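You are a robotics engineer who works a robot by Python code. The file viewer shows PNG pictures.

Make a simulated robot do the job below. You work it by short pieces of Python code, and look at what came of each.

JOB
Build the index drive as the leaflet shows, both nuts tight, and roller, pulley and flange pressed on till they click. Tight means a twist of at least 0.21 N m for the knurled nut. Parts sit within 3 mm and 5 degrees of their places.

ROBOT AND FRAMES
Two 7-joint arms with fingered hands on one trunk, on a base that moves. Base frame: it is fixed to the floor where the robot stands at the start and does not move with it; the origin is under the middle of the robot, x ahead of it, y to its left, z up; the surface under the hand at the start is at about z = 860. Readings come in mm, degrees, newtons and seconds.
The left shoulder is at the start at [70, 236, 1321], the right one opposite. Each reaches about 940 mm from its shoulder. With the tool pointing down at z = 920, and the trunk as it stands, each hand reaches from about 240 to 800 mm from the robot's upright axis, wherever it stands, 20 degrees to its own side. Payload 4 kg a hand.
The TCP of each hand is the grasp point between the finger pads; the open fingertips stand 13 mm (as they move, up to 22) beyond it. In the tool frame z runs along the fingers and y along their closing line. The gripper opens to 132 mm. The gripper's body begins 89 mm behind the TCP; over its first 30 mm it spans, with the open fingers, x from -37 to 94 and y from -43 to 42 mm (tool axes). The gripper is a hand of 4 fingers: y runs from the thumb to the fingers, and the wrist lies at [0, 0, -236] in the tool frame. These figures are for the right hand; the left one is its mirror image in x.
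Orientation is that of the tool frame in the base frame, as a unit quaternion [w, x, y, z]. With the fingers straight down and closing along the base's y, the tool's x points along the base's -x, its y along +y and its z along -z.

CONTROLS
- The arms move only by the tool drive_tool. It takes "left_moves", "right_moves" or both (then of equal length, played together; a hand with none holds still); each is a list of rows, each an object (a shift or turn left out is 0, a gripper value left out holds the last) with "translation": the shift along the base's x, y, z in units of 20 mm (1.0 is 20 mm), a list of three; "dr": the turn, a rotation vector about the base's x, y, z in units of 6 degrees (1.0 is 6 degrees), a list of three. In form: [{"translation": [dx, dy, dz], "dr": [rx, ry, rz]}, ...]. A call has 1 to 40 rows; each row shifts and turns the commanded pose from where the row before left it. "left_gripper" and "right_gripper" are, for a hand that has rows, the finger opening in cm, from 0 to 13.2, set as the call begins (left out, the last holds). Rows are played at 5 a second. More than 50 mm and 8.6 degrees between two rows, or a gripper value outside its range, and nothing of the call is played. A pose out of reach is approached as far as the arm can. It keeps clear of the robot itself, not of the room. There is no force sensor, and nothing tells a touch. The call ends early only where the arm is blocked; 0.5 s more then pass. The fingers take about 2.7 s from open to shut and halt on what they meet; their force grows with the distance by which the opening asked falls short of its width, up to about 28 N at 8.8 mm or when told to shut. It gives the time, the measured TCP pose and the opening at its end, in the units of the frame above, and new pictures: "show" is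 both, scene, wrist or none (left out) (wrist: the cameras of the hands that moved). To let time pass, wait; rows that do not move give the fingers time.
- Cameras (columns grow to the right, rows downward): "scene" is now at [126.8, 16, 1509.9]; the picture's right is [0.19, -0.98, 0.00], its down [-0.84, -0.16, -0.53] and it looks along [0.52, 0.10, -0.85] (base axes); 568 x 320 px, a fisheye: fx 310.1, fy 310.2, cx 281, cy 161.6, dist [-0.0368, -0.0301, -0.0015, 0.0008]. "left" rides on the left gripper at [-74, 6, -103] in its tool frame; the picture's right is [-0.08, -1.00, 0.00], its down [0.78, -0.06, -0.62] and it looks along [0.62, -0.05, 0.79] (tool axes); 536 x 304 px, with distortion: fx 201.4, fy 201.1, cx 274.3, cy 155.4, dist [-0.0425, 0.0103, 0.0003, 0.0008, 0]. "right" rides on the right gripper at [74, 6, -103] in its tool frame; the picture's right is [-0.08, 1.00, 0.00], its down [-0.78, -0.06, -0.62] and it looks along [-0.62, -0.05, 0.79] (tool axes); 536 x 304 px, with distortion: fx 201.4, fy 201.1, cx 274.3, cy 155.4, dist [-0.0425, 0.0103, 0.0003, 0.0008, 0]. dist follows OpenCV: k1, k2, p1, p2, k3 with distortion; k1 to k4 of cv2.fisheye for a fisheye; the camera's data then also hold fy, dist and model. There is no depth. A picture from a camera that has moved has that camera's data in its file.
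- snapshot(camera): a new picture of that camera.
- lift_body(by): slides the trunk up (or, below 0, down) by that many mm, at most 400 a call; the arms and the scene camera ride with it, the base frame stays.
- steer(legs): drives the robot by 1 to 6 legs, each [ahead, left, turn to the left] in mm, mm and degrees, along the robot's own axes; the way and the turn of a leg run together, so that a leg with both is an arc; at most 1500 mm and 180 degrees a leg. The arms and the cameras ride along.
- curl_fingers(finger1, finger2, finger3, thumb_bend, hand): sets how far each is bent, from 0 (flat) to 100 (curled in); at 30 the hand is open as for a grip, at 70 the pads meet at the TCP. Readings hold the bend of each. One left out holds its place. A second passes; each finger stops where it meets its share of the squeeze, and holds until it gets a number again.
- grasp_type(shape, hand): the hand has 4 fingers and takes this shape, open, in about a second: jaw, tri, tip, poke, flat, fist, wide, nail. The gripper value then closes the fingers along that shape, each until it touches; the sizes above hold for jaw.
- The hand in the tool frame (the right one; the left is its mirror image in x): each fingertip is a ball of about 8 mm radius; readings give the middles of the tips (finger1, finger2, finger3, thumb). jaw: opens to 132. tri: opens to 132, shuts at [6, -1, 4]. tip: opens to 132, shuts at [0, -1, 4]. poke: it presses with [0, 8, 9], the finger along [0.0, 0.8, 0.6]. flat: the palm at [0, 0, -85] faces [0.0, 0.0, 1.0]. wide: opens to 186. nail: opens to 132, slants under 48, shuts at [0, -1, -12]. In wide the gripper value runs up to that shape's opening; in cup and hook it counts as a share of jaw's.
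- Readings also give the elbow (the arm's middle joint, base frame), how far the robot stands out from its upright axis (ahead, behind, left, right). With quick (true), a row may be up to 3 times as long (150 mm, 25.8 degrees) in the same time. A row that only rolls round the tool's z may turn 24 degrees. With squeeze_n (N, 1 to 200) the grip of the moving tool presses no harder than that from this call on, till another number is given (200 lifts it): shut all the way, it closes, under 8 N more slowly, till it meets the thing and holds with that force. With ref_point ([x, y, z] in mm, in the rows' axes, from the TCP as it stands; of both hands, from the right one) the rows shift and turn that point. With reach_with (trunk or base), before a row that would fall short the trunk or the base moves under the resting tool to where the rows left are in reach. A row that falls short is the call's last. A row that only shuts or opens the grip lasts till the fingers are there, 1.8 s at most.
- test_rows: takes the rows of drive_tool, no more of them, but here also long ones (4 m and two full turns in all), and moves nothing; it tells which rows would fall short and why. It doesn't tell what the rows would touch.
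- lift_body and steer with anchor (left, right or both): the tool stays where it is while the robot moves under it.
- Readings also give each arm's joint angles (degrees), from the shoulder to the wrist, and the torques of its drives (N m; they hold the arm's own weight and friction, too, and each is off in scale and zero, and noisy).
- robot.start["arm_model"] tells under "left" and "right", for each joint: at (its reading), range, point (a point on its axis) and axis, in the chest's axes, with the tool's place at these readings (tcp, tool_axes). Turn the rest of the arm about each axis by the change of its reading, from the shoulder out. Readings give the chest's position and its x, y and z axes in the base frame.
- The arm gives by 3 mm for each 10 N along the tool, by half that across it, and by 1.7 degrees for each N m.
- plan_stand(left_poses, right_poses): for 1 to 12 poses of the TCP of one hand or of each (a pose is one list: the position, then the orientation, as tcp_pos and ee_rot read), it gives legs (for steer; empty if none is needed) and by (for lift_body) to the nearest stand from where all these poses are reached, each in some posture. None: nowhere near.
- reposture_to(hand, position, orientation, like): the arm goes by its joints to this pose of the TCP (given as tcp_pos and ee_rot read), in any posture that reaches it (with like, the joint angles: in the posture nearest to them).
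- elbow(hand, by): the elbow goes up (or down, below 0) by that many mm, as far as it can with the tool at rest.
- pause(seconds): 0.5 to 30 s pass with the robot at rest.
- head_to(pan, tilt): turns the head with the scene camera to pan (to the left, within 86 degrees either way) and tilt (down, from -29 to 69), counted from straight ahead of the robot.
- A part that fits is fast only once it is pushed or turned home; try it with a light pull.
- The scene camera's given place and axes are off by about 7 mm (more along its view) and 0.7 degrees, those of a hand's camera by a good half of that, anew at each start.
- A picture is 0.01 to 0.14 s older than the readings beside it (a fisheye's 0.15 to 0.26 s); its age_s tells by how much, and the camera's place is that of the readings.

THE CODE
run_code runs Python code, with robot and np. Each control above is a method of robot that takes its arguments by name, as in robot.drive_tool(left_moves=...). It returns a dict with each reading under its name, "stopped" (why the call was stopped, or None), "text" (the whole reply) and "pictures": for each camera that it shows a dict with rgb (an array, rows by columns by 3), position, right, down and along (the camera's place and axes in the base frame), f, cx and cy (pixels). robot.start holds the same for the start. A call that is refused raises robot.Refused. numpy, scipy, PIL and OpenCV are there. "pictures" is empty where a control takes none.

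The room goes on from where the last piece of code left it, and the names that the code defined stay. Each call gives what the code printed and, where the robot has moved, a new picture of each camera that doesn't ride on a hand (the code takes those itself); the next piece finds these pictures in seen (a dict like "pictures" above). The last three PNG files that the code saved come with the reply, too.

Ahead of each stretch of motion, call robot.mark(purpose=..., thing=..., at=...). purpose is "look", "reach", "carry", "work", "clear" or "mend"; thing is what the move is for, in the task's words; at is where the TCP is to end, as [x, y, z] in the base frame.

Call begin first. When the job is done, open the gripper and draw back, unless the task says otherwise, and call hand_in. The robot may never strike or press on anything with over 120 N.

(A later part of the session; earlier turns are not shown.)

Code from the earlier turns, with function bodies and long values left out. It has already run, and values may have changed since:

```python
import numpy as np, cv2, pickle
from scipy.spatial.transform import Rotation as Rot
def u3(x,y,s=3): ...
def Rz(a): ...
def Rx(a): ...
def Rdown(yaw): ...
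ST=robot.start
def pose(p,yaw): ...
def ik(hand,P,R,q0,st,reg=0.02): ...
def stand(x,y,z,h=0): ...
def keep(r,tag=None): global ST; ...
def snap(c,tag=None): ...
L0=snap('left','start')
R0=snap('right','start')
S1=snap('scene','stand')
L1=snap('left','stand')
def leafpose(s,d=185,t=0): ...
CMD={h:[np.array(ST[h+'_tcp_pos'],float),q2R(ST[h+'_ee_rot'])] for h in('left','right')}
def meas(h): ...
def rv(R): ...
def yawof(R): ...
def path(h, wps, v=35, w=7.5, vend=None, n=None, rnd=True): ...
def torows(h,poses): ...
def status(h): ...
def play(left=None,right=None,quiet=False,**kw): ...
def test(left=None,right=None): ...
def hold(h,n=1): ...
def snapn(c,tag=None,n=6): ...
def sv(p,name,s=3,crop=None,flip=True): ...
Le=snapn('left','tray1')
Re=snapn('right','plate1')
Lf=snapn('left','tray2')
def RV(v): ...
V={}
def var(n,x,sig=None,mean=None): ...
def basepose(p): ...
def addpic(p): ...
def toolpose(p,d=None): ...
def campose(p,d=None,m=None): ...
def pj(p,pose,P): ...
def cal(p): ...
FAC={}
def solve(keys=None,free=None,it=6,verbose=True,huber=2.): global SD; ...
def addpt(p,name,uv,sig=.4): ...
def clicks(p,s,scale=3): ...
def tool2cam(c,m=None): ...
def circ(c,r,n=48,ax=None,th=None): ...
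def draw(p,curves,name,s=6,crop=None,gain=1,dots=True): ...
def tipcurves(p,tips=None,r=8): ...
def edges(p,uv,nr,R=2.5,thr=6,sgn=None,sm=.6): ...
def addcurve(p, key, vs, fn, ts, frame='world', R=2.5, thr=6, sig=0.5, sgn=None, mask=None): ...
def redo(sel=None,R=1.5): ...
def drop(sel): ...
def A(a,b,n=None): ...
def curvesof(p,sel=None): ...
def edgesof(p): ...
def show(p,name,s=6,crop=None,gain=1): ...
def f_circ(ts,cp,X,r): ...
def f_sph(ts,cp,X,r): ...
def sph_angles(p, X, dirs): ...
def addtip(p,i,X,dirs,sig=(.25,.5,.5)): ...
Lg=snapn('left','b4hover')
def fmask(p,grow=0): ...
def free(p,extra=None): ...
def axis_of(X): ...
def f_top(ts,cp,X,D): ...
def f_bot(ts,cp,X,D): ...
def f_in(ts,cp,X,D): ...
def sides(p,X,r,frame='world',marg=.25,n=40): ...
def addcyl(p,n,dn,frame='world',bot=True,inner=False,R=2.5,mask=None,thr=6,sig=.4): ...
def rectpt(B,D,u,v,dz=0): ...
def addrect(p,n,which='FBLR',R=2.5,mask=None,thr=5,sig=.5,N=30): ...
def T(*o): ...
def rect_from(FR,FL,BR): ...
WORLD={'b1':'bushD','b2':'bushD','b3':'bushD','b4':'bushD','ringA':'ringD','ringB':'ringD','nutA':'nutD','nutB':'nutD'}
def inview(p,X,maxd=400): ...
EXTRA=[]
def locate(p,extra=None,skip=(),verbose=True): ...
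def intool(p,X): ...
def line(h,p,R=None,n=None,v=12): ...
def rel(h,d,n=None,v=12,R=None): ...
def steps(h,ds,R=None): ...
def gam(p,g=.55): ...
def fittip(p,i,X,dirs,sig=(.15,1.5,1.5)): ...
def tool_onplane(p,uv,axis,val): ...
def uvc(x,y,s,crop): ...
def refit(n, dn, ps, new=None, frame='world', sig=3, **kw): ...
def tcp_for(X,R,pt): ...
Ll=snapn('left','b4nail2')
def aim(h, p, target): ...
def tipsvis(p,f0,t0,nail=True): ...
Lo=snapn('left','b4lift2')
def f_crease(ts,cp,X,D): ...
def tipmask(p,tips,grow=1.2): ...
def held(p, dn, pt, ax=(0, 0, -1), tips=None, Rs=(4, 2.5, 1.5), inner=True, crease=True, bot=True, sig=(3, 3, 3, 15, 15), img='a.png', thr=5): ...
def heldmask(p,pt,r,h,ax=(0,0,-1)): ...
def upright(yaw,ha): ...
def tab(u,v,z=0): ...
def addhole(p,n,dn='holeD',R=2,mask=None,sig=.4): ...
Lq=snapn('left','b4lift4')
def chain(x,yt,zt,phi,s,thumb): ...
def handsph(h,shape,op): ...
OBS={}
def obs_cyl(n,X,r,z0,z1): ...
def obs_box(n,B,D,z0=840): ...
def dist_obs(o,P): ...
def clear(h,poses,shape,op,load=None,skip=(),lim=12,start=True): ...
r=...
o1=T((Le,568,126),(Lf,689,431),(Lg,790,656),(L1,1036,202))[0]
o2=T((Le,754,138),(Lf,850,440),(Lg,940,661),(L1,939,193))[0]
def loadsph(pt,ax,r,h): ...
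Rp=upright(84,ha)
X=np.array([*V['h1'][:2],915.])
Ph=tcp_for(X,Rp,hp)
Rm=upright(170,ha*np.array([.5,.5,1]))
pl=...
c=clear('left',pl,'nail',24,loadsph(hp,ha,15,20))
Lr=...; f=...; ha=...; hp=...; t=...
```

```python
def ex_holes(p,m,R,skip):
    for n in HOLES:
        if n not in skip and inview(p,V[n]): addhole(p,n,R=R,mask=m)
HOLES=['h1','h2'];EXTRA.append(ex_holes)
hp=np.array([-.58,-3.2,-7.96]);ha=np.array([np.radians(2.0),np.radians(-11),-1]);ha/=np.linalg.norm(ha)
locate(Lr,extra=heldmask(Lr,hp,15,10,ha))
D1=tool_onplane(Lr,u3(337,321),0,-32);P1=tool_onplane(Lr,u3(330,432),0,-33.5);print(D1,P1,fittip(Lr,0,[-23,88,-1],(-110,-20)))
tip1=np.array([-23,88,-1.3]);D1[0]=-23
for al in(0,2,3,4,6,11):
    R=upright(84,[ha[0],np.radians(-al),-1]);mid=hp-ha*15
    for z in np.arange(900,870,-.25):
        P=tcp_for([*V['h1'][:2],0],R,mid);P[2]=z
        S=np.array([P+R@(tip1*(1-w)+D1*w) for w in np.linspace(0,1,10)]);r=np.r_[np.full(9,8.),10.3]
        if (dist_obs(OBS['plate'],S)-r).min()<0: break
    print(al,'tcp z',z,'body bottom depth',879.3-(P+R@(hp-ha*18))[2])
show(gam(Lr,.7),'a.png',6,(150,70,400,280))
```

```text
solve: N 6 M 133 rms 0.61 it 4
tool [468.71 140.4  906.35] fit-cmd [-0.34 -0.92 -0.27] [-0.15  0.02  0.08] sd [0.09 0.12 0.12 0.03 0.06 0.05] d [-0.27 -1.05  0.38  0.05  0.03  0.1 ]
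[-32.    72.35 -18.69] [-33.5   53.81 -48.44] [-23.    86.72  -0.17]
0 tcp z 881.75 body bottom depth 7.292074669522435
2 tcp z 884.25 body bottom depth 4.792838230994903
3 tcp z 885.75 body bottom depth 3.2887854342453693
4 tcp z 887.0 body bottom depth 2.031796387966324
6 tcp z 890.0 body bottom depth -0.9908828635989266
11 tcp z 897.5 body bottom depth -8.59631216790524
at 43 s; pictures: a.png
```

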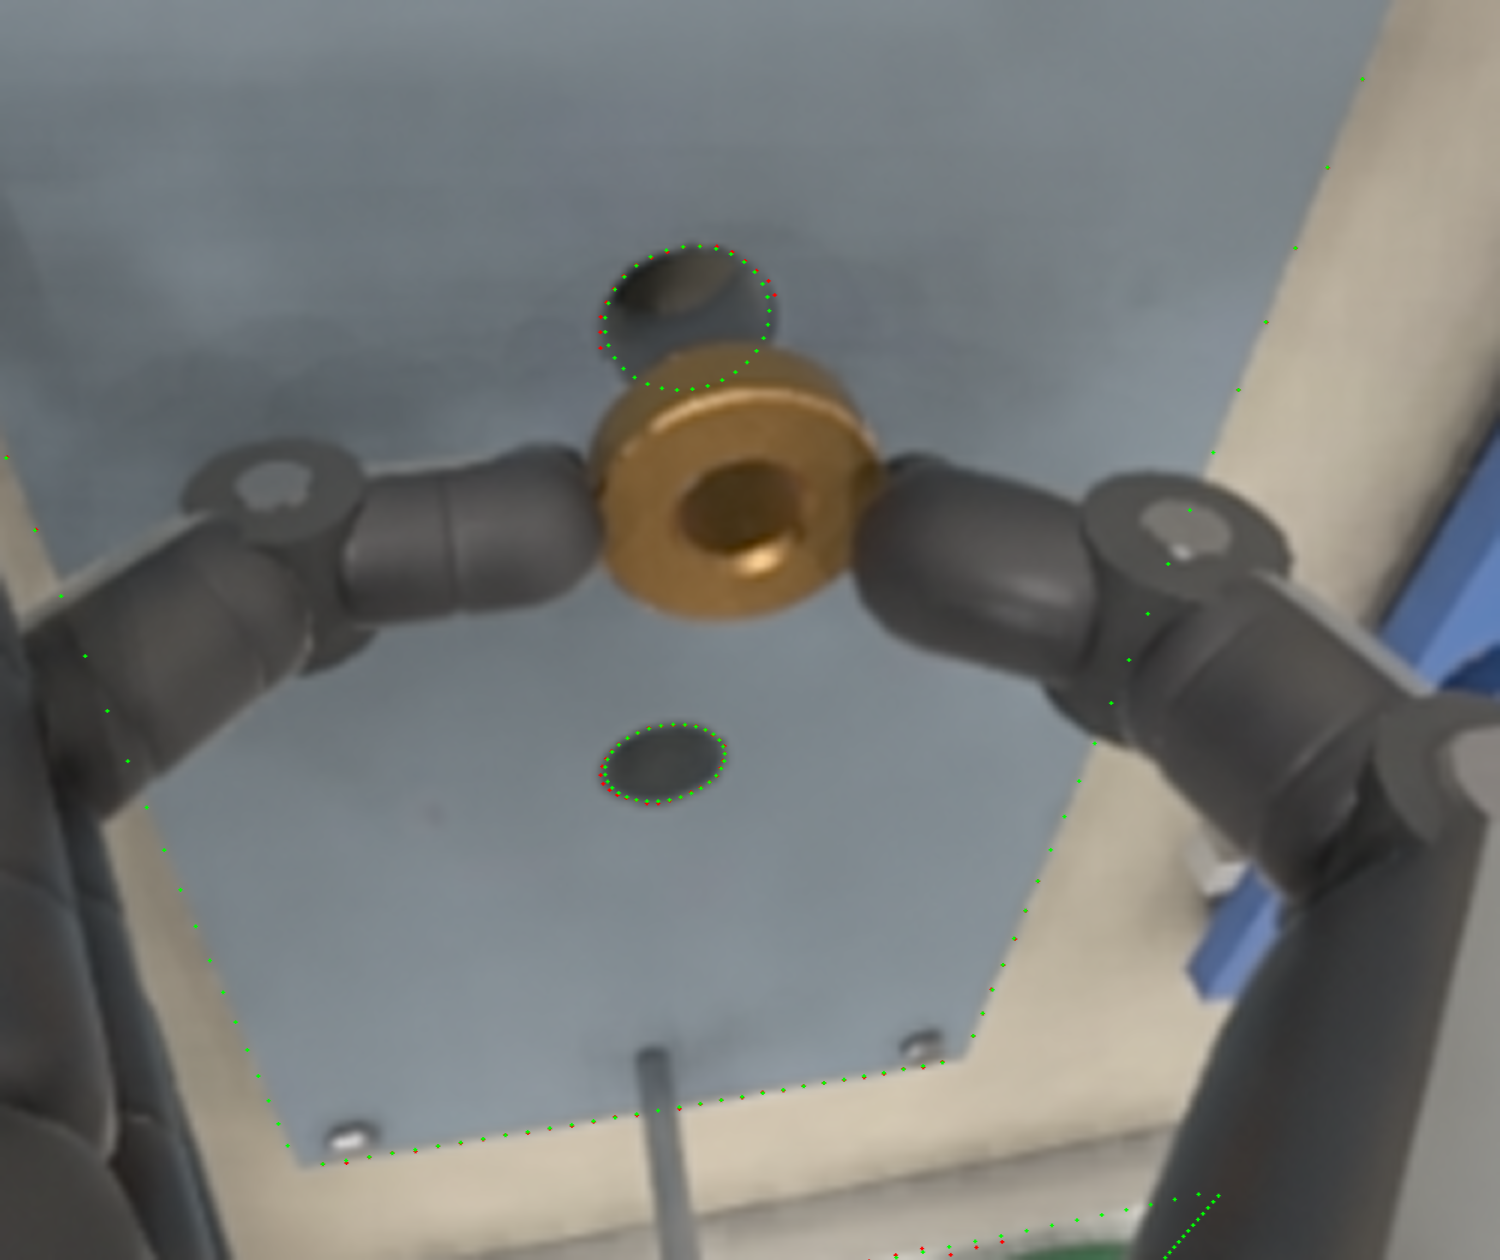

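```python
var('holeD2',[10.6,20,10.6],[1,.1,1])
def ex_holes(p,m,R,skip):
    for n in HOLES:
        if n not in skip and inview(p,V[n]): addhole(p,n,'holeD2',R=R,mask=m)
EXTRA[:]=[ex_holes]
FAC[('z',-1,'hxy')]=(['h1','h2','plate'],lambda a,b,B:np.r_[a[:2]-B[:2]-(Rz(B[3])@[0,42.43,0])[:2],b[:2]-B[:2]-(Rz(B[3])@[0,-42.43,0])[:2]]/.1)
locate(Lr,extra=heldmask(Lr,hp,14,9,ha),skip=['board'],verbose=False);drop(lambda k:k[0]==Lr['id'] and 'board' in k[1])
for i in range(2):
    solve([k for k in FAC if k[1] in(Lr['id'],-1) or 'plate' in FAC[k][0] or 'h1' in FAC[k][0] or 'h2' in FAC[k][0]],free={'h1','h2','holeD2','plate','plateD',addpic(Lr)});redo(lambda k:k[0]==Lr['id'])
print(V['h1'],V['h2'],V['holeD2'],V['plate'],V['plateD'],toolpose(Lr)[0]-Lr['cmd'][0],SD[addpic(Lr)])
show(gam(Lr,.7),'b.png',12,(230,100,310,215))
R1_=upright(84,[ha[0],np.radians(-1),-1]);bot=hp-ha*18
P=tcp_for([*V['h1'][:2],879.3+4.5],R1_,bot);print(P)
pl=line('left',aim('left',Lr,P),R1_,n=4);clear('left',pl,'nail',24,lim=6)
play(pl)
Ls=snapn('left','h1low');locate(Ls,extra=heldmask(Ls,hp,15,12,ha),skip=['board','h1'])
t_,R_=toolpose(Ls);print('body bottom',t_+R_@bot,'hole',V['h1'])
show(gam(Ls,.7),'a.png',6,(150,70,400,280))
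```

```text
solve: N 21 M 1291 rms 0.40 it 5
solve: N 21 M 1291 rms 0.40 it 5
[470.71 141.92 879.13] [461.9   57.36 879.16] [10.6  20.   10.48] [466.28  99.59 879.26  -5.92] [160.44 350.78] [-0.38 -0.6  -0.28] [0.1  0.18 0.14 0.04 0.07 0.05]
[470.65 141.06 893.54]
clearance all > 6
left t 43.9 meas [471.7 141.3 894.7] d [ 0.67 -0.36  0.88] dR [ 0.06 -0.08  0.25] yaw 84.3 grip 98.6 q [ 106.   24. -118.  123.  -62.   -1.    6.] tq [14.88, 0.64, 9.87, -1.09, -0.01, -0.17, 0.1]
solve: N 6 M 79 rms 0.32 it 3
tool [470.92 141.79 895.14] fit-cmd [-0.11  0.12  1.31] [ 0.01 -0.07  0.24] sd [0.11 0.24 0.12 0.04 0.07 0.05] d [-0.53 -0.22  0.56 -0.03  0.04  0.04]
body bottom [470.99 142.65 885.39] hole [470.71 141.92 879.13]
at 44 s; pictures: scene, b.png, a.png
```

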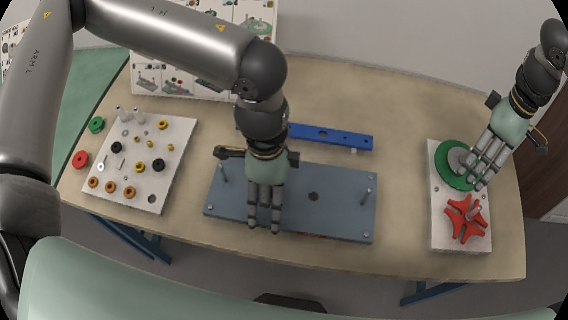

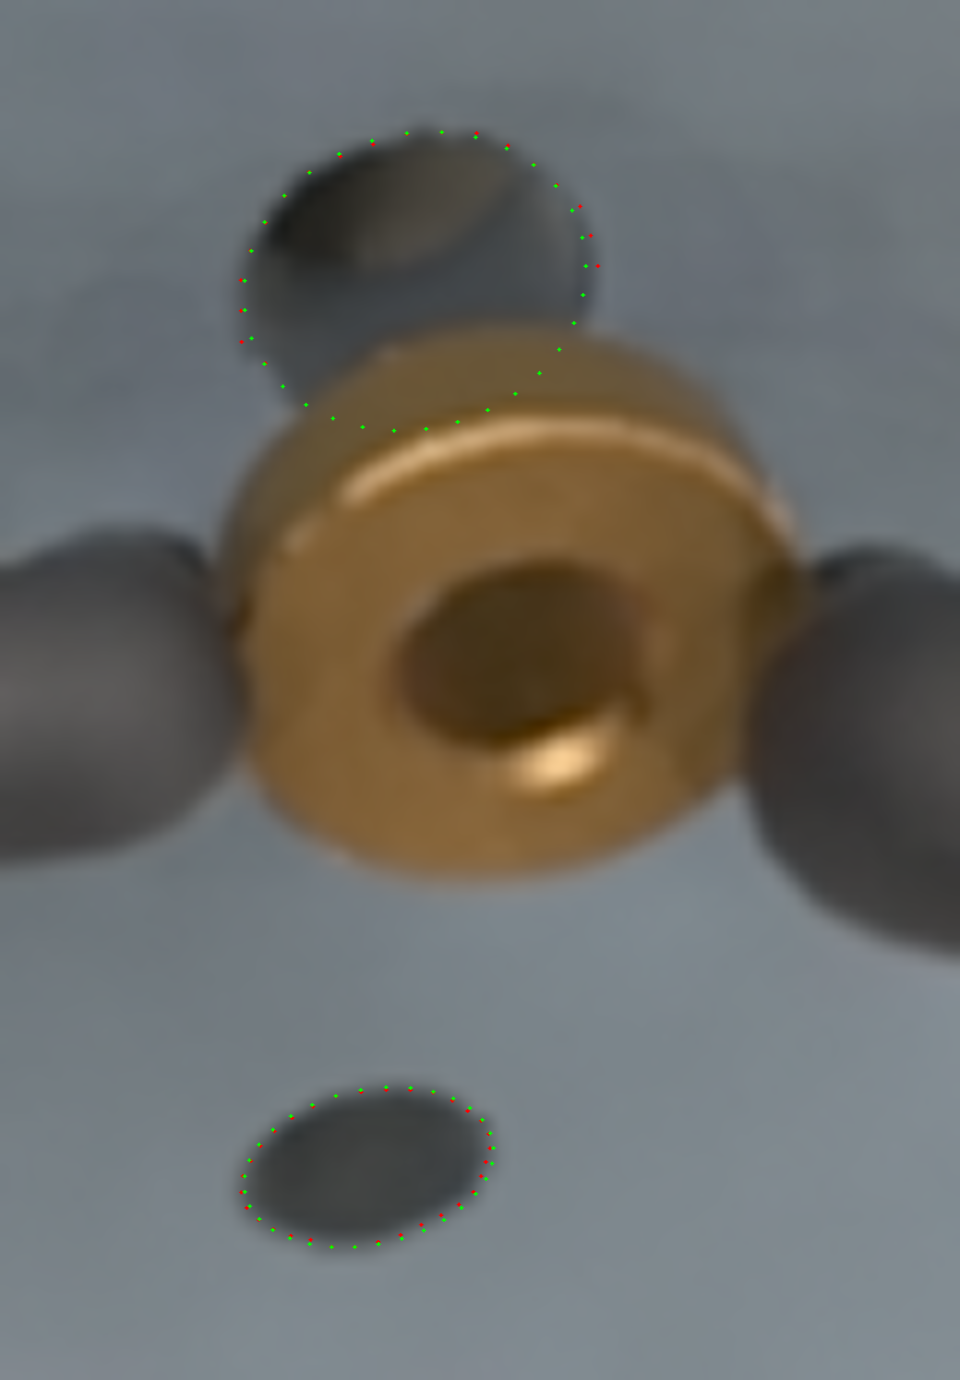

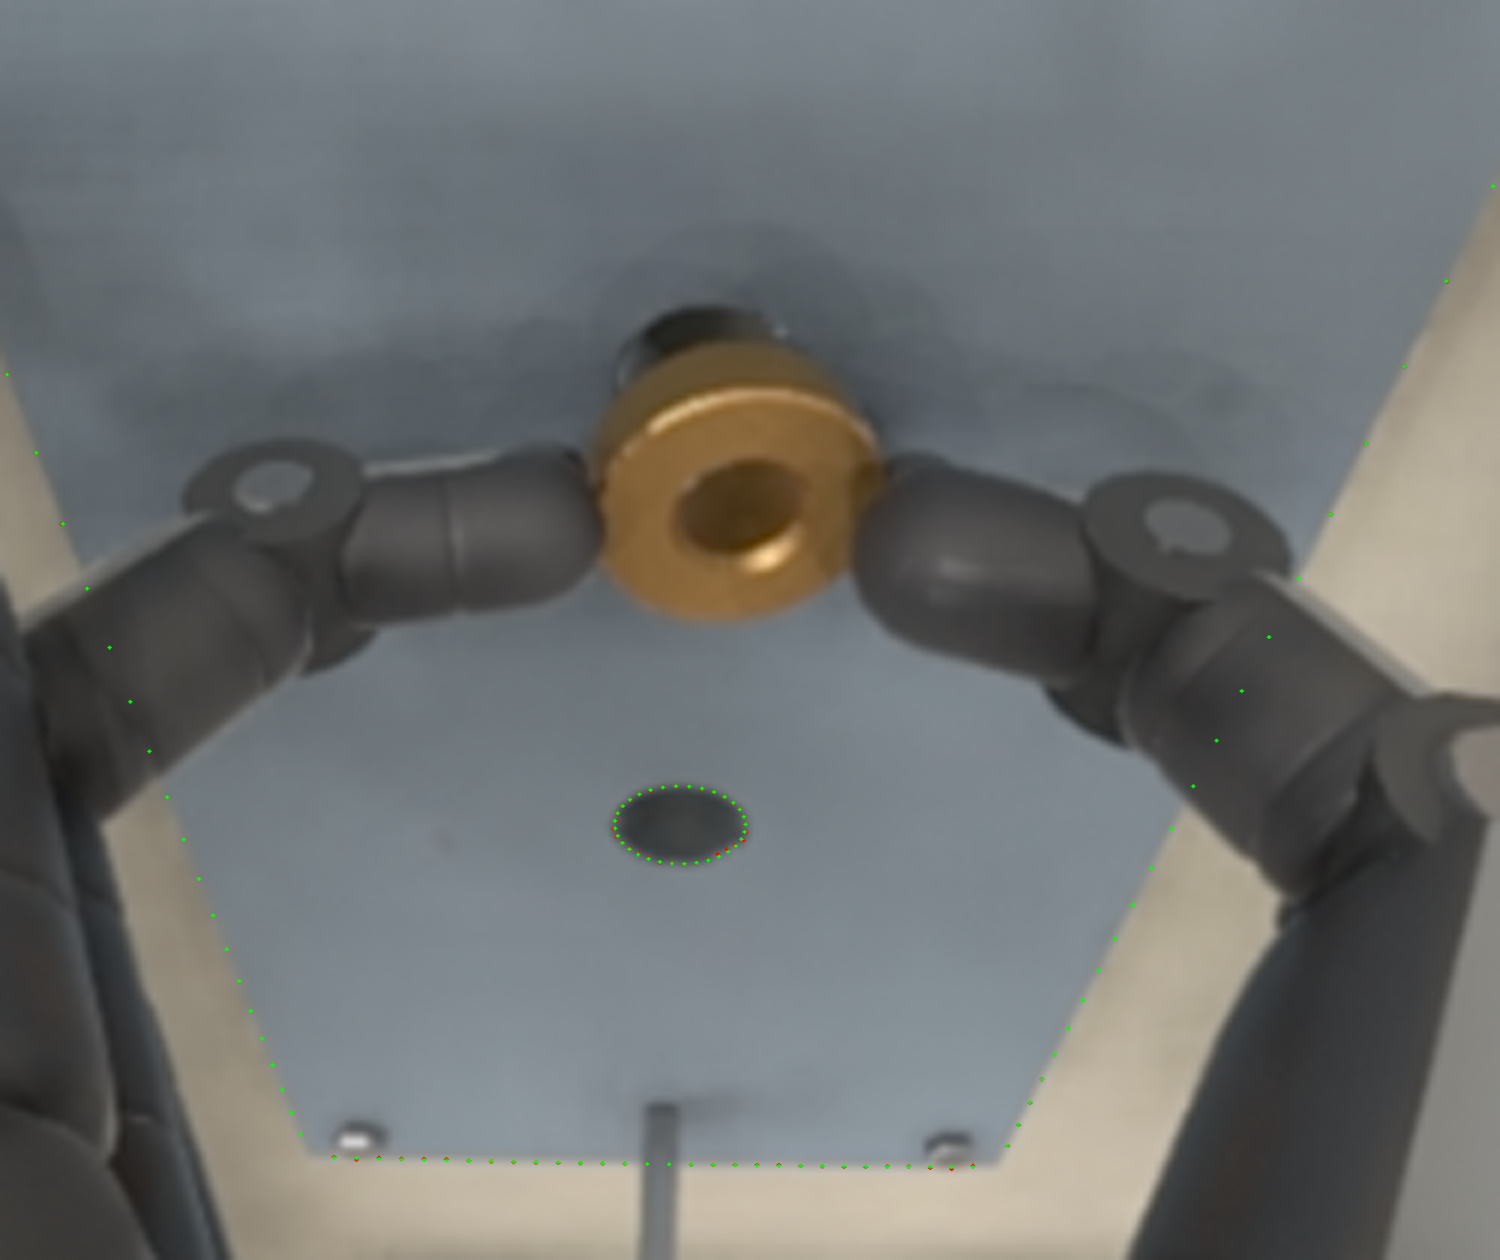

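```python
play(left=steps('left',[[-.28,-.73,-2.5],[0,0,-3],[-.3,0,-2.5],[-.4,0,-2.5],[-.3,0,-2]]))
Lt=snapn('left','h1in');locate(Lt,extra=heldmask(Lt,hp,15,12,ha),skip=['board','h1'])
hp2,ha2=held(Lt,'bushD',hp,ha,tips=[f,t],crease=False);print(ST['left_fingertips'])
```

```text
left t 45.0 meas [469.6 141.6 882.9] d [-0.15  0.67  1.58] dR [ 0.14 -0.16  0.17] yaw 84.2 grip 99.0 q [ 105.   23. -120.  123.  -61.   -2.    6.] tq [14.03, -1.17, 10.13, -1.33, 0.22, -0.17, 0.18]
solve: N 6 M 76 rms 0.44 it 4
tool [469.82 141.18 882.71] fit-cmd [0.07 0.24 1.39] [ 0.1  -0.11  0.25] sd [0.1  0.25 0.11 0.04 0.07 0.06] d [-0.07 -0.24  0.23 -0.01  0.09  0.11]
solve: N 5 M 38 rms 0.32 it 4
held top in tool [-0.66 -3.26 -8.27] axis tool deg [  3.68 -11.03] | world [473.   141.79 891.02   9.77  -2.89] sd [0.11 0.42 0.58 1.01 0.85]
[[-23.0, 88.1, -1.1], [0.7, 18.4, -11.0], [22.8, 89.4, -2.5], [-0.1, -22.8, -12.1]]
at 45 s; pictures: scene, a.png
```

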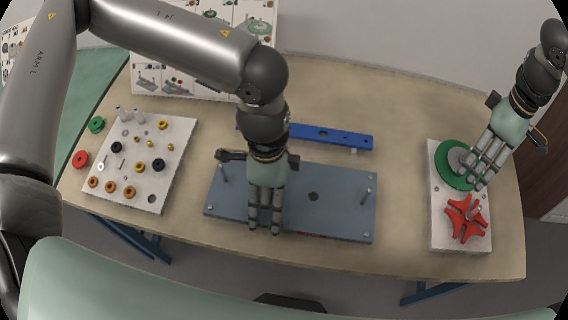

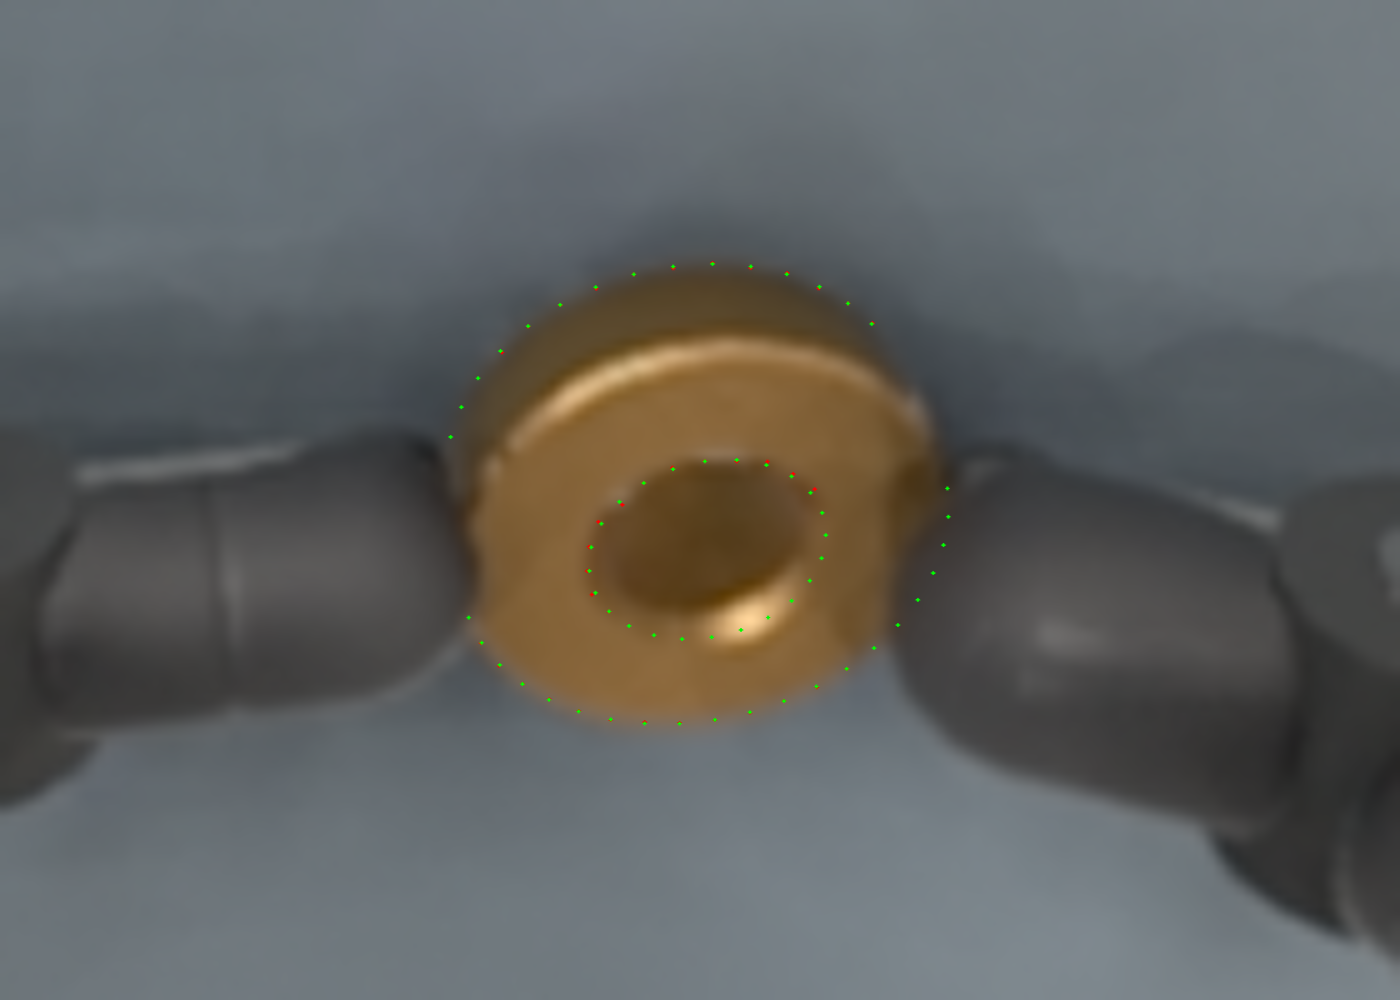

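```python
robot.mark(purpose='clear',thing='first bush',at=[470,141,900])
play(left=hold('left',2),left_gripper=4.0);print(ST['left_fingertips'],ST['left_bend'])
Lu=snapn('left','h1rel');HOLES.remove('h1');locate(Lu,extra=heldmask(Lu,hp,17,14,ha),skip=['board'])
X=np.array([*V['h1'][:2],887.4]);held(Lu,'bushD',intool(Lu,X),toolpose(Lu)[1].T@[0,0,1],crease=False);print(V['h1'])
```

```text
left t 46.9 meas [469.  139.9 880.9] d [-0.75 -1.03 -0.42] dR [ 0.06 -0.08  0.16] yaw 84.2 grip 39.8 q [ 104.   23. -120.  123.  -61.   -3.    6.] tq [15.1, 0.21, 9.75, -0.91, -0.07, -0.03, 0.13]
[[-22.6, 102.4, -12.8], [-0.2, 27.9, -11.2], [23.0, 98.4, -7.7], [0.0, -30.4, -13.3]] [1.0, 62.0, 4.0, 43.0]
solve: N 6 M 75 rms 0.45 it 3
tool [469.33 140.58 881.72] fit-cmd [-0.42 -0.35  0.39] [-0.   -0.09  0.21] sd [0.09 0.24 0.1  0.04 0.07 0.05] d [ 0.13  0.99  0.73 -0.03  0.05  0.05]
solve: N 5 M 49 rms 0.35 it 3
held top in tool [-1.02 -1.99 -5.89] axis tool deg [ 1.76 -1.56] | world [471.32 141.61 887.61   0.49   0.15] sd [0.09 0.28 0.39 0.92 0.78]
[470.71 141.92 879.13]
at 47 s; pictures: scene, a.png
```

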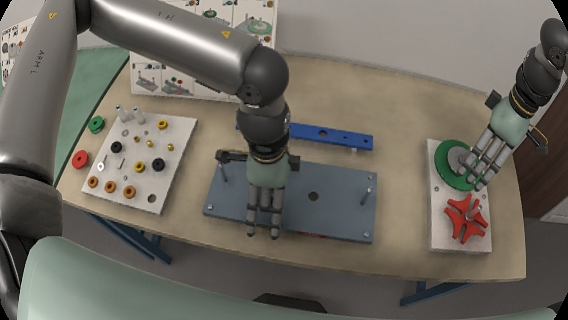

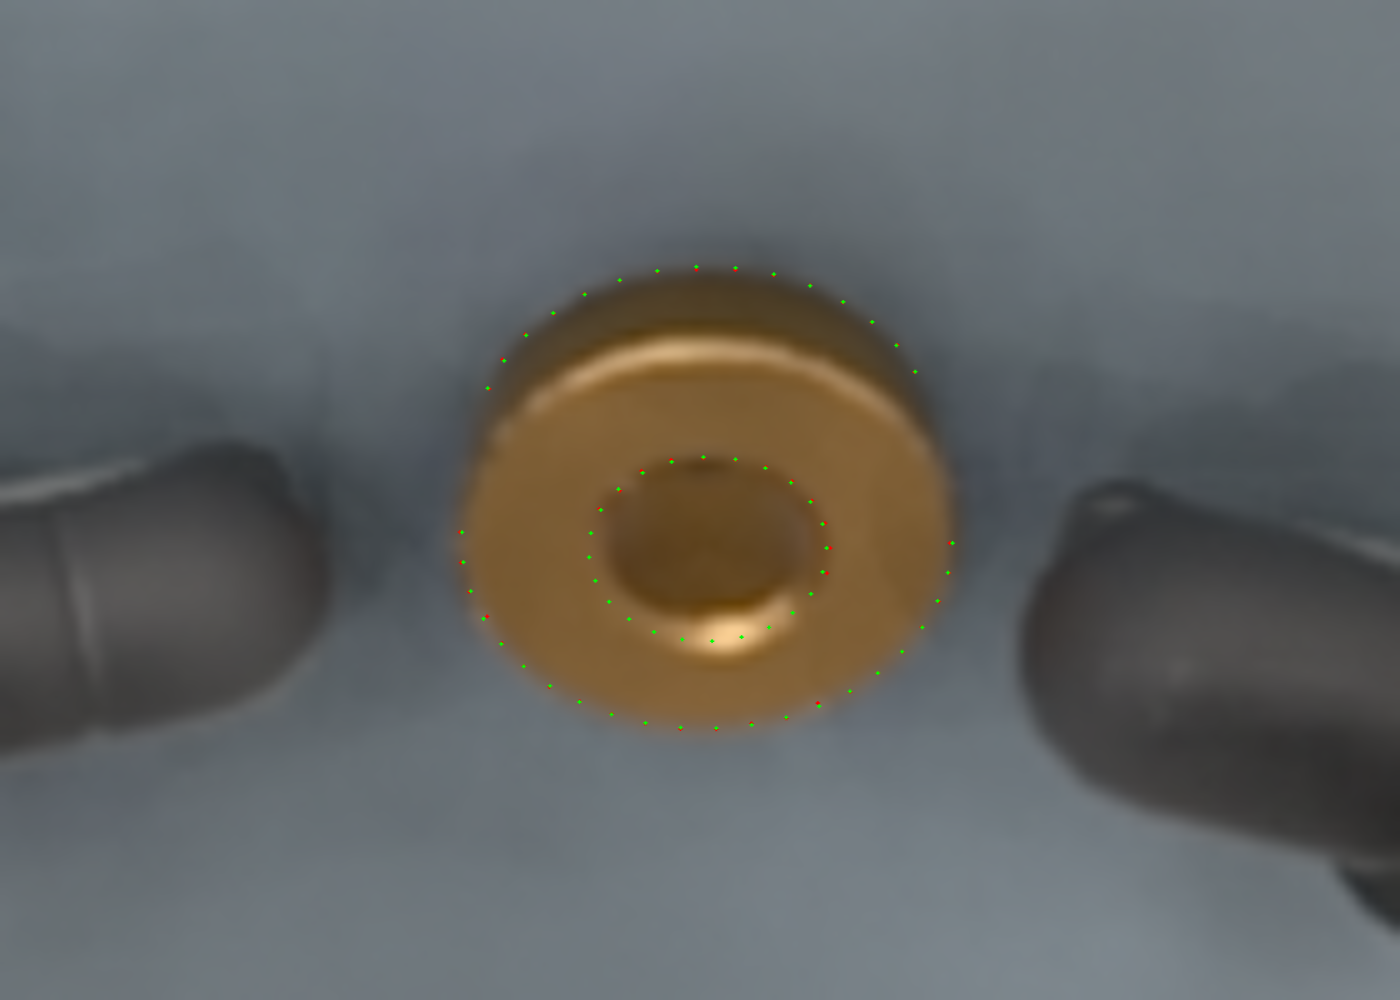

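```python
var('B1',[471.3,141.6,887.5],[1,1,.3]);WORLD['B1']='bushD';obs_cyl('B1',V['B1'],15,870,888)
def scan(h,X,shape,op,skip,yaws=range(0,360,10),pt=(0,0,0)):
    S=handsph(h,shape,op);out=[]
    for y in yaws:
        R=Rdown(y);P=np.array(X,float)-R@np.array(pt,float)+S[:,:3]@R.T
        d={n:(dist_obs(o,P)-S[:,3]).min() for n,o in OBS.items() if n not in skip};n=min(d,key=d.get);out.append('%d:%.0f %s'%(y,d[n],n))
    print(', '.join(out))
scan('left',[*V['b3'][:2],873.5],'nail',40,['b3','tray'],range(30,140,5))
Rb=Rdown(110);Pb=tcp_for(V['b3'],Rb,[0,-1.3,0]);Pb[2]=873.5
robot.mark(purpose='reach',thing='second bush',at=Pb.tolist())
pl=path('left',[([469.7,141,915],Rdown(84)),([466,175,975],None),([455,300,975],Rdown(97)),([Pb[0],Pb[1]-25,935],Rb),(Pb+[0,0,30],Rb),(Pb+[0,0,14],Rb)],v=32)
print(len(pl));c=clear('left',pl,'nail',40)
```

```text
30:13 b2, 35:16 b2, 40:16 table, 45:16 table, 50:13 ringB, 55:9 ringB, 60:5 ringB, 65:1 ringB, 70:-1 ringB, 75:-3 ringB, 80:-4 ringB, 85:-4 ringB, 90:-4 ringB, 95:-3 ringB, 100:-0 ringB, 105:3 ringB, 110:2 tb1, 115:0 tb1, 120:-1 tb1, 125:-1 tb1, 130:-1 tb1, 135:-0 tb1
16
clearance {'plate': (np.float64(4.1), 0, [0.0, 28.0, -11.0]), 'b3': (np.float64(11.1), 16, [0.0, -30.0, -12.0]), 'B1': (np.float64(5.1), 0, [0.0, -30.0, -12.0])}
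at 47 s; pictures: none, as the robot has not moved
```

```python
Rb=Rdown(50);Pb=tcp_for(V['b3'],Rb,[0,-1.3,0]);Pb[2]=873.5
pl=path('left',[([469.7,141,915],Rdown(84)),([466,175,975],None),([455,300,975],Rdown(70)),([Pb[0]+3,Pb[1]-30,940],Rdown(52)),(Pb+[0,0,35],Rb),(Pb+[0,0,14],Rb)],v=32)
c=clear('left',pl,'nail',40)
if test(pl) and c>3:
    play(pl)
    Lv=snapn('left','b3hover');locate(Lv);show(gam(Lv,.7),'a.png',3)
    var('b3b',V['b3'],[2,2,.1]);refit('b3b','bushD',[Lv],inner=True);print(V['b3'],intool(Lv,V['b3b']));f,t=tipsvis(Lv,[0,27.6,-10.5],[0,-30,-11.5])
```

```text
clearance {'plate': (np.float64(4.1), 0, [0.0, 28.0, -11.0]), 'b3': (np.float64(11.1), 16, [0.0, -30.0, -12.0]), 'B1': (np.float64(5.1), 0, [0.0, -30.0, -12.0])}
every row is in reach
left t 51.3 meas [427.2 466.9 888.8] d [-0.72  0.2   1.3 ] dR [0.1  0.05 0.16] yaw 50.2 grip 39.5 q [ 120.   87. -134.  131.  -79.   -8.  -81.] tq [6.25, -10.68, 9.43, 0.74, -0.08, -0.16, 0.17]
solve: N 6 M 265 rms 0.73 it 5
tool [428.35 467.32 887.96] fit-cmd [0.43 0.62 0.46] [-0.01  0.04  0.04] sd [0.04 0.04 0.07 0.03 0.06 0.02] d [ 0.56  0.93 -1.52 -0.09 -0.02 -0.11]
b3b [428.59 465.55 883.42] [0.08 0.09 0.1 ]
[428.92 465.87 883.42] [ 1.2  -1.32  4.54]
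tips [ -0.    27.94 -10.36] [  0.   -29.81 -12.2 ] z 898.33 900.15 gap 40.75 mid -0.19
at 51 s; pictures: scene, a.png
```

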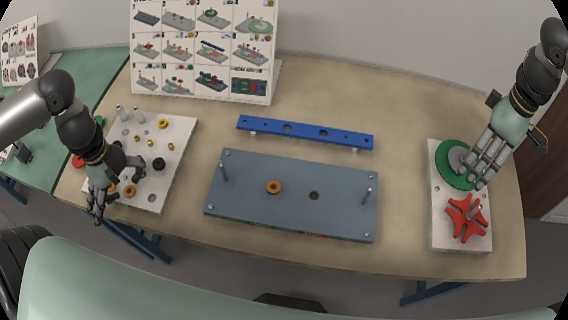

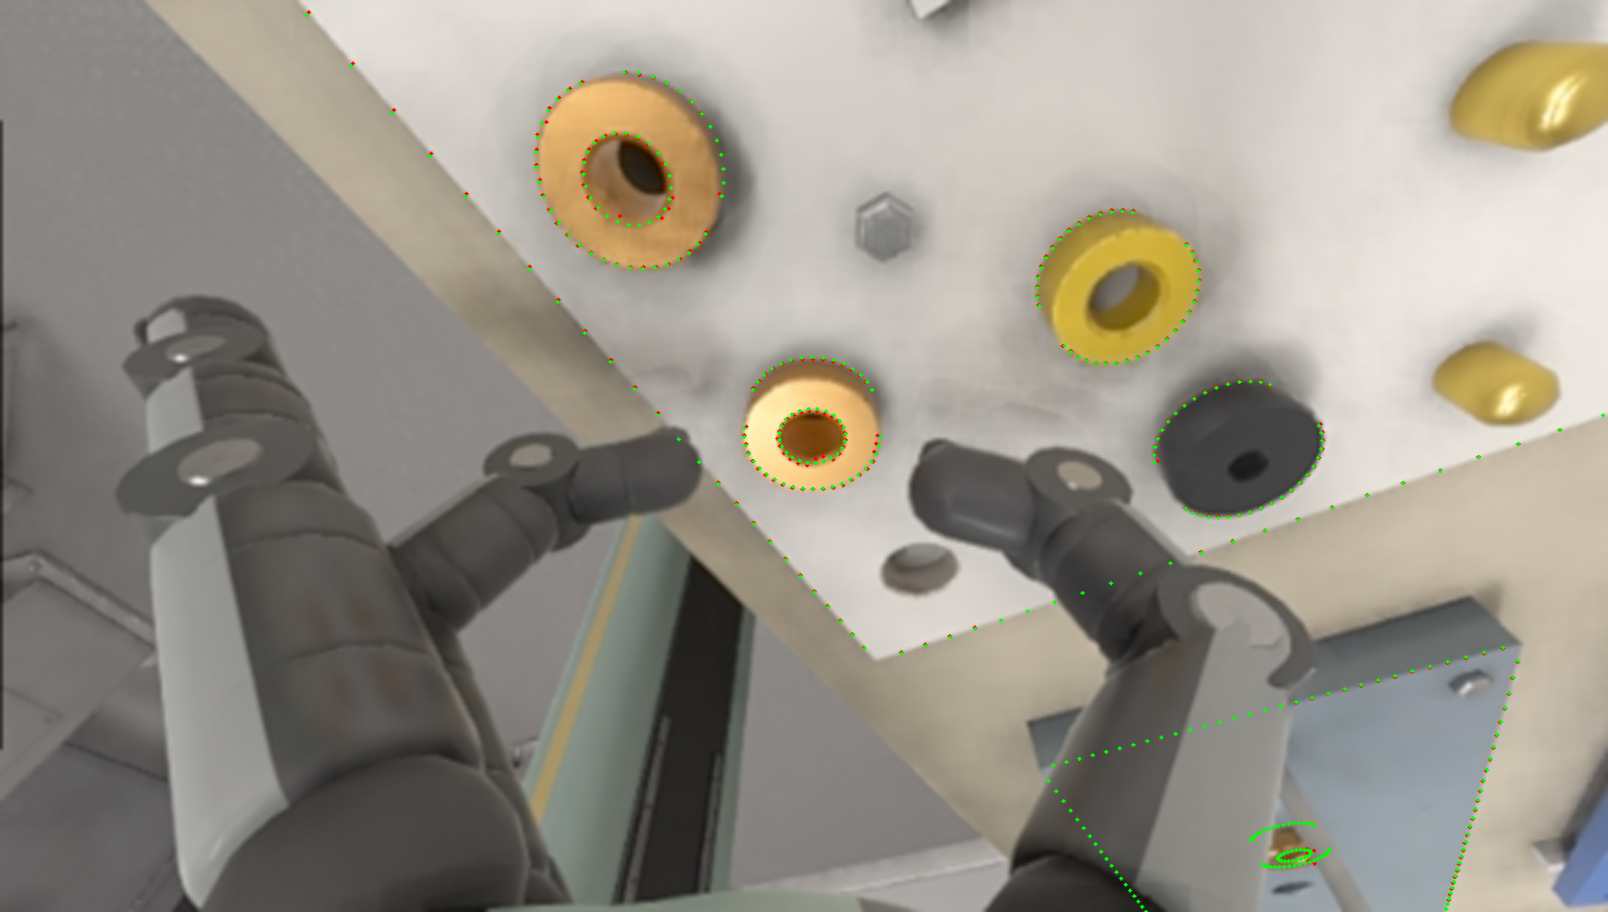

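```python
drop(lambda k:k[0]==Lv['id'] and (':b3b:' in k[1] or ':B1:' in k[1]))
def glob(it=3):
    solve(it=it);redo(R=1.5);solve(it=it)
    for n in('m_left','m_right','tray','plate','board'): print(n,V[n],SD[n])
glob()
print(V['b3'],intool(Lv,V['b3']),V['d%d'%Lv['id']],V['nutB2'],V['h1'],V['h2'])
Rb=Rdown(50)@Rx(-.8);Pb=tcp_for(V['b3'],Rb,[0,-1.2,-10]);Pb[2]=873.0
play(left=line('left',aim('left',Lv,Pb),Rb,n=4))
Lw=snapn('left','b3down');locate(Lw,skip=['B1']);f,t=tipsvis(Lw,f,t);print(intool(Lw,V['b3']))
```

```text
solve: N 359 M 6843 rms 0.44 it 3
solve: N 359 M 6851 rms 0.44 it 3
m_left [-0.7  -4.    0.55 -0.07  0.06  0.31] [0.15 0.16 0.22 0.03 0.04 0.04]
m_right [ 0.39  1.28  1.55 -0.21 -0.08  0.09] [0.27 0.28 0.35 0.07 0.06 0.05]
tray [531.39 485.36 875.14  -5.92] [0.24 0.22 0.16 0.05]
plate [466.39  99.77 879.09  -5.91] [0.22 0.22 0.19 0.05]
board [ 485.85 -294.33  883.59   -5.93] [0.5  0.49 0.33 0.06]
[428.75 465.78 883.74] [ 0.8  -1.2   4.23] [ 0.56  0.77 -1.51 -0.07  0.04 -0.06] [503.23 408.72 889.77] [470.81 142.07 879.01] [461.98  57.55 879.05]
left t 52.3 meas [428.7 466.  873.1] d [ 1.41 -0.18  0.57] dR [0.02 0.14 0.16] yaw 50.2 grip 39.9 q [ 110.   85. -127.  130.  -77.   -9.  -81.] tq [7.14, -7.06, 9.15, 0.59, -0.14, -0.17, 0.11]
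solve: N 6 M 250 rms 0.51 it 3
tool [428.18 465.75 872.79] fit-cmd [ 0.89 -0.43  0.26] [-0.09  0.13  0.06] sd [0.03 0.03 0.05 0.03 0.05 0.02] d [-0.19  0.46 -0.1  -0.03  0.01 -0.07]
tips [ -0.01  27.87 -10.28] [  0.   -29.84 -12.19] z 883.48 884.54 gap 40.71 mid -0.24
[ -0.36  -0.26 -10.95]
at 52 s; pictures: scene
```

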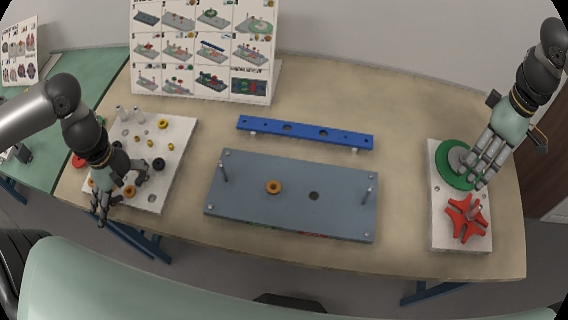

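```python
def tv(h,v): return CMD[h][1]@np.array(v,float)
play(left=steps('left',[tv('left',[-.36,.95,0])+[0,0,-.4],-1.0]))
play(left=hold('left',4),left_gripper=0,squeeze_n=8);print(ST['left_fingertips'],ST['left_bend'])
del WORLD['b3'];del OBS['b3']
Lx=snapn('left','b3grip');locate(Lx,skip=['B1']);f,t=tipsvis(Lx,[0,19.2,-10.8],[0,-23,-12.4]);print(intool(Lx,V['b3']))
hp,ha=held(Lx,'bushD',intool(Lx,V['b3']),(0,0,-1),tips=[f,t],crease=False)
```

```text
left t 53.0 meas [429.  465.7 872.6] d [ 2.2  -1.37  1.46] dR [-0.04 -0.01  0.16] yaw 50.2 grip 40.4 q [ 110.   85. -127.  130.  -77.   -9.  -81.] tq [5.89, -6.83, 8.22, 0.19, -0.12, -0.08, 0.08]
left t 54.3 meas [427.9 465.4 872.1] d [ 1.1  -1.67  0.96] dR [-0.04 -0.01  0.16] yaw 50.2 grip 27.3 q [ 110.   85. -127.  130.  -77.   -9.  -81.] tq [6.12, -6.93, 8.93, 0.44, -0.07, -0.24, 0.08]
[[-23.3, 99.8, -9.8], [0.4, 20.6, -12.9], [22.6, 97.9, -7.7], [0.3, -24.3, -13.7]] [3.0, 69.0, 5.0, 50.0]
solve: N 6 M 190 rms 0.53 it 4
tool [428.44 465.6  871.68] fit-cmd [ 1.64 -1.46  0.54] [-0.17  0.06  0.08] sd [0.03 0.04 0.06 0.03 0.06 0.02] d [-0.13  0.36 -0.77 -0.04  0.01 -0.01]
tips [  0.01  20.39 -11.37] [  0.01 -24.05 -13.14] z 883.32 884.5 gap 27.44 mid -1.09
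[ -0.3    0.03 -12.06]
solve: N 5 M 50 rms 0.39 it 4
held top in tool [ -0.46  -1.03 -12.74] axis tool deg [1.33 1.27] | world [429.67 465.22 884.41  -1.16  -0.55] sd [0.24 0.3  0.52 0.87 0.87]
at 54 s; pictures: scene, a.png
```

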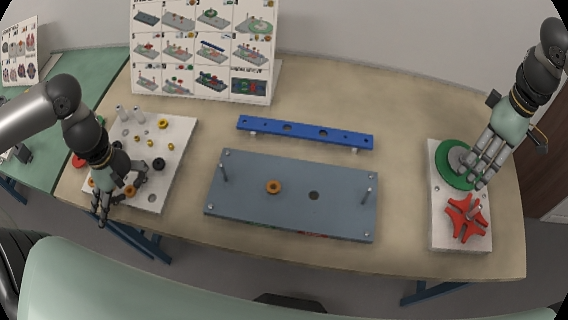

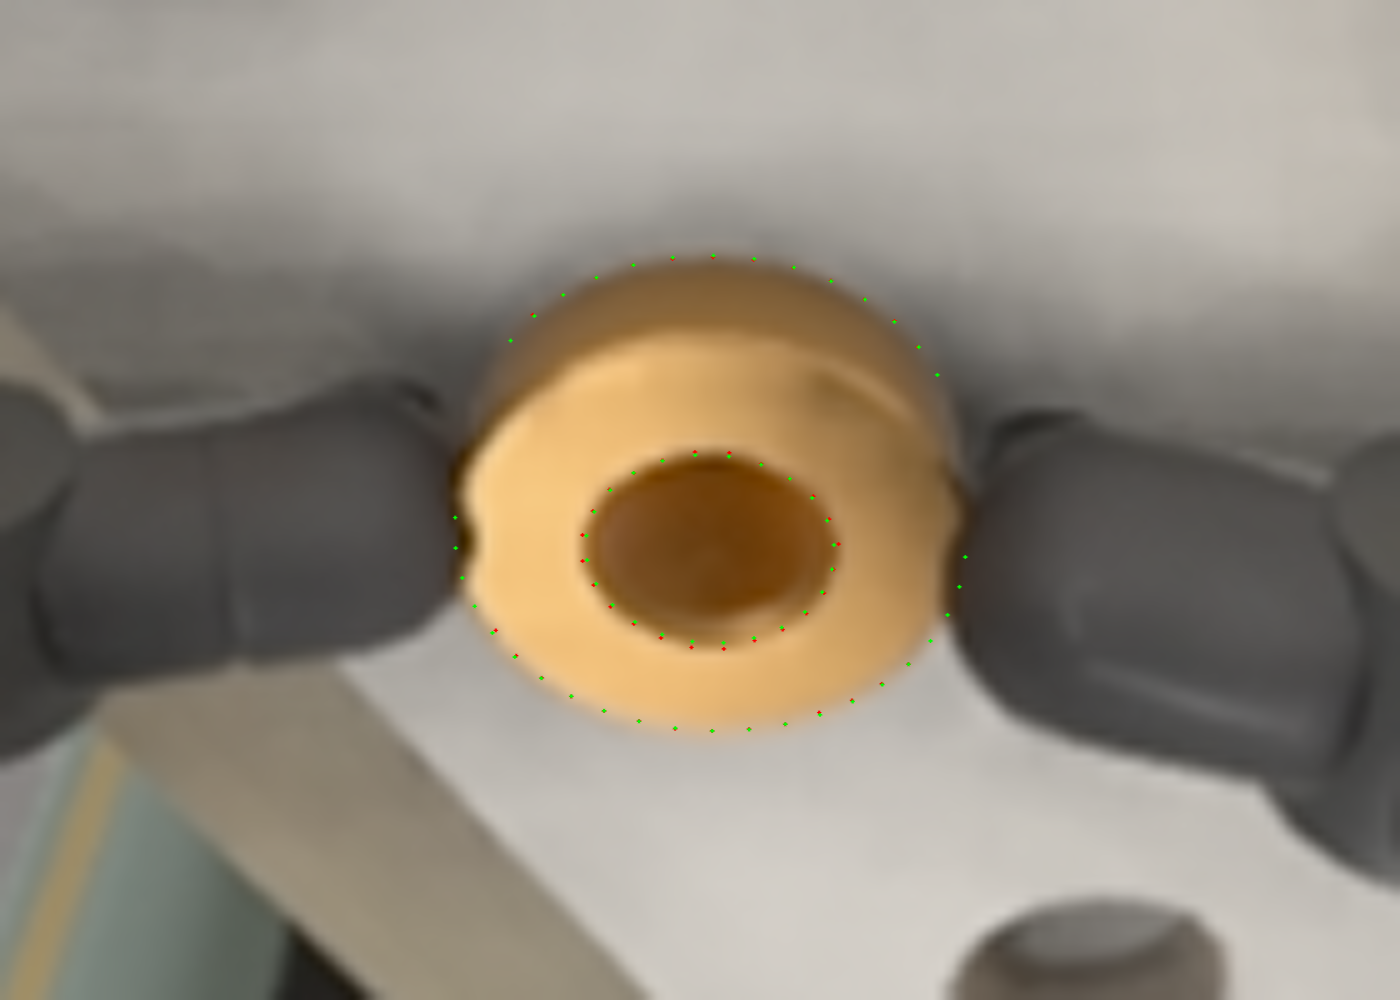

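```python
robot.mark(purpose='carry',thing='second bush to the right hole of the base plate',at=[461.9,57.5,878])
play(left=steps('left',[.6,.6,2,5,9,12]));print(ST['left_fingertips'],ST['left_bend'])
Ly=snapn('left','b3lift');locate(Ly,skip=['B1'],extra=heldmask(Ly,hp,15,12));f,t=tipsvis(Ly,f,t)
hp,ha=held(Ly,'bushD',hp,(0,0,-1),tips=[f,t],crease=False)
```

```text
left t 55.9 meas [427.8 466.3 900.8] d [ 1.   -0.77  0.46] dR [-0.04 -0.01  0.16] yaw 50.2 grip 25.4 q [ 113.   87. -123.  132.  -82.   -6.  -80.] tq [6.56, -8.88, 9.85, -0.03, -0.16, 0.0, 0.14]
[[-23.3, 82.2, 2.6], [0.0, 19.3, -11.9], [23.4, 80.7, 3.2], [0.0, -24.5, -12.8]] [19.0, 69.0, 24.0, 50.0]
solve: N 6 M 203 rms 0.53 it 5
tool [428.04 465.78 900.74] fit-cmd [ 1.24 -1.29  0.4 ] [-0.1   0.04  0.07] sd [0.05 0.05 0.08 0.03 0.06 0.02] d [-0.21  0.19  0.33 -0.    0.04 -0.09]
tips [  0.02  19.25 -11.55] [  0.   -23.66 -12.28] z 912.55 912.71 gap 25.91 mid -1.46
solve: N 5 M 50 rms 0.53 it 6
held top in tool [ -0.28  -1.77 -11.65] axis tool deg [ 1.37 -3.58] | world [429.71 464.77 912.37   2.52  -3.76] sd [0.24 0.28 0.51 0.93 0.86]
at 56 s; pictures: scene, a.png
```

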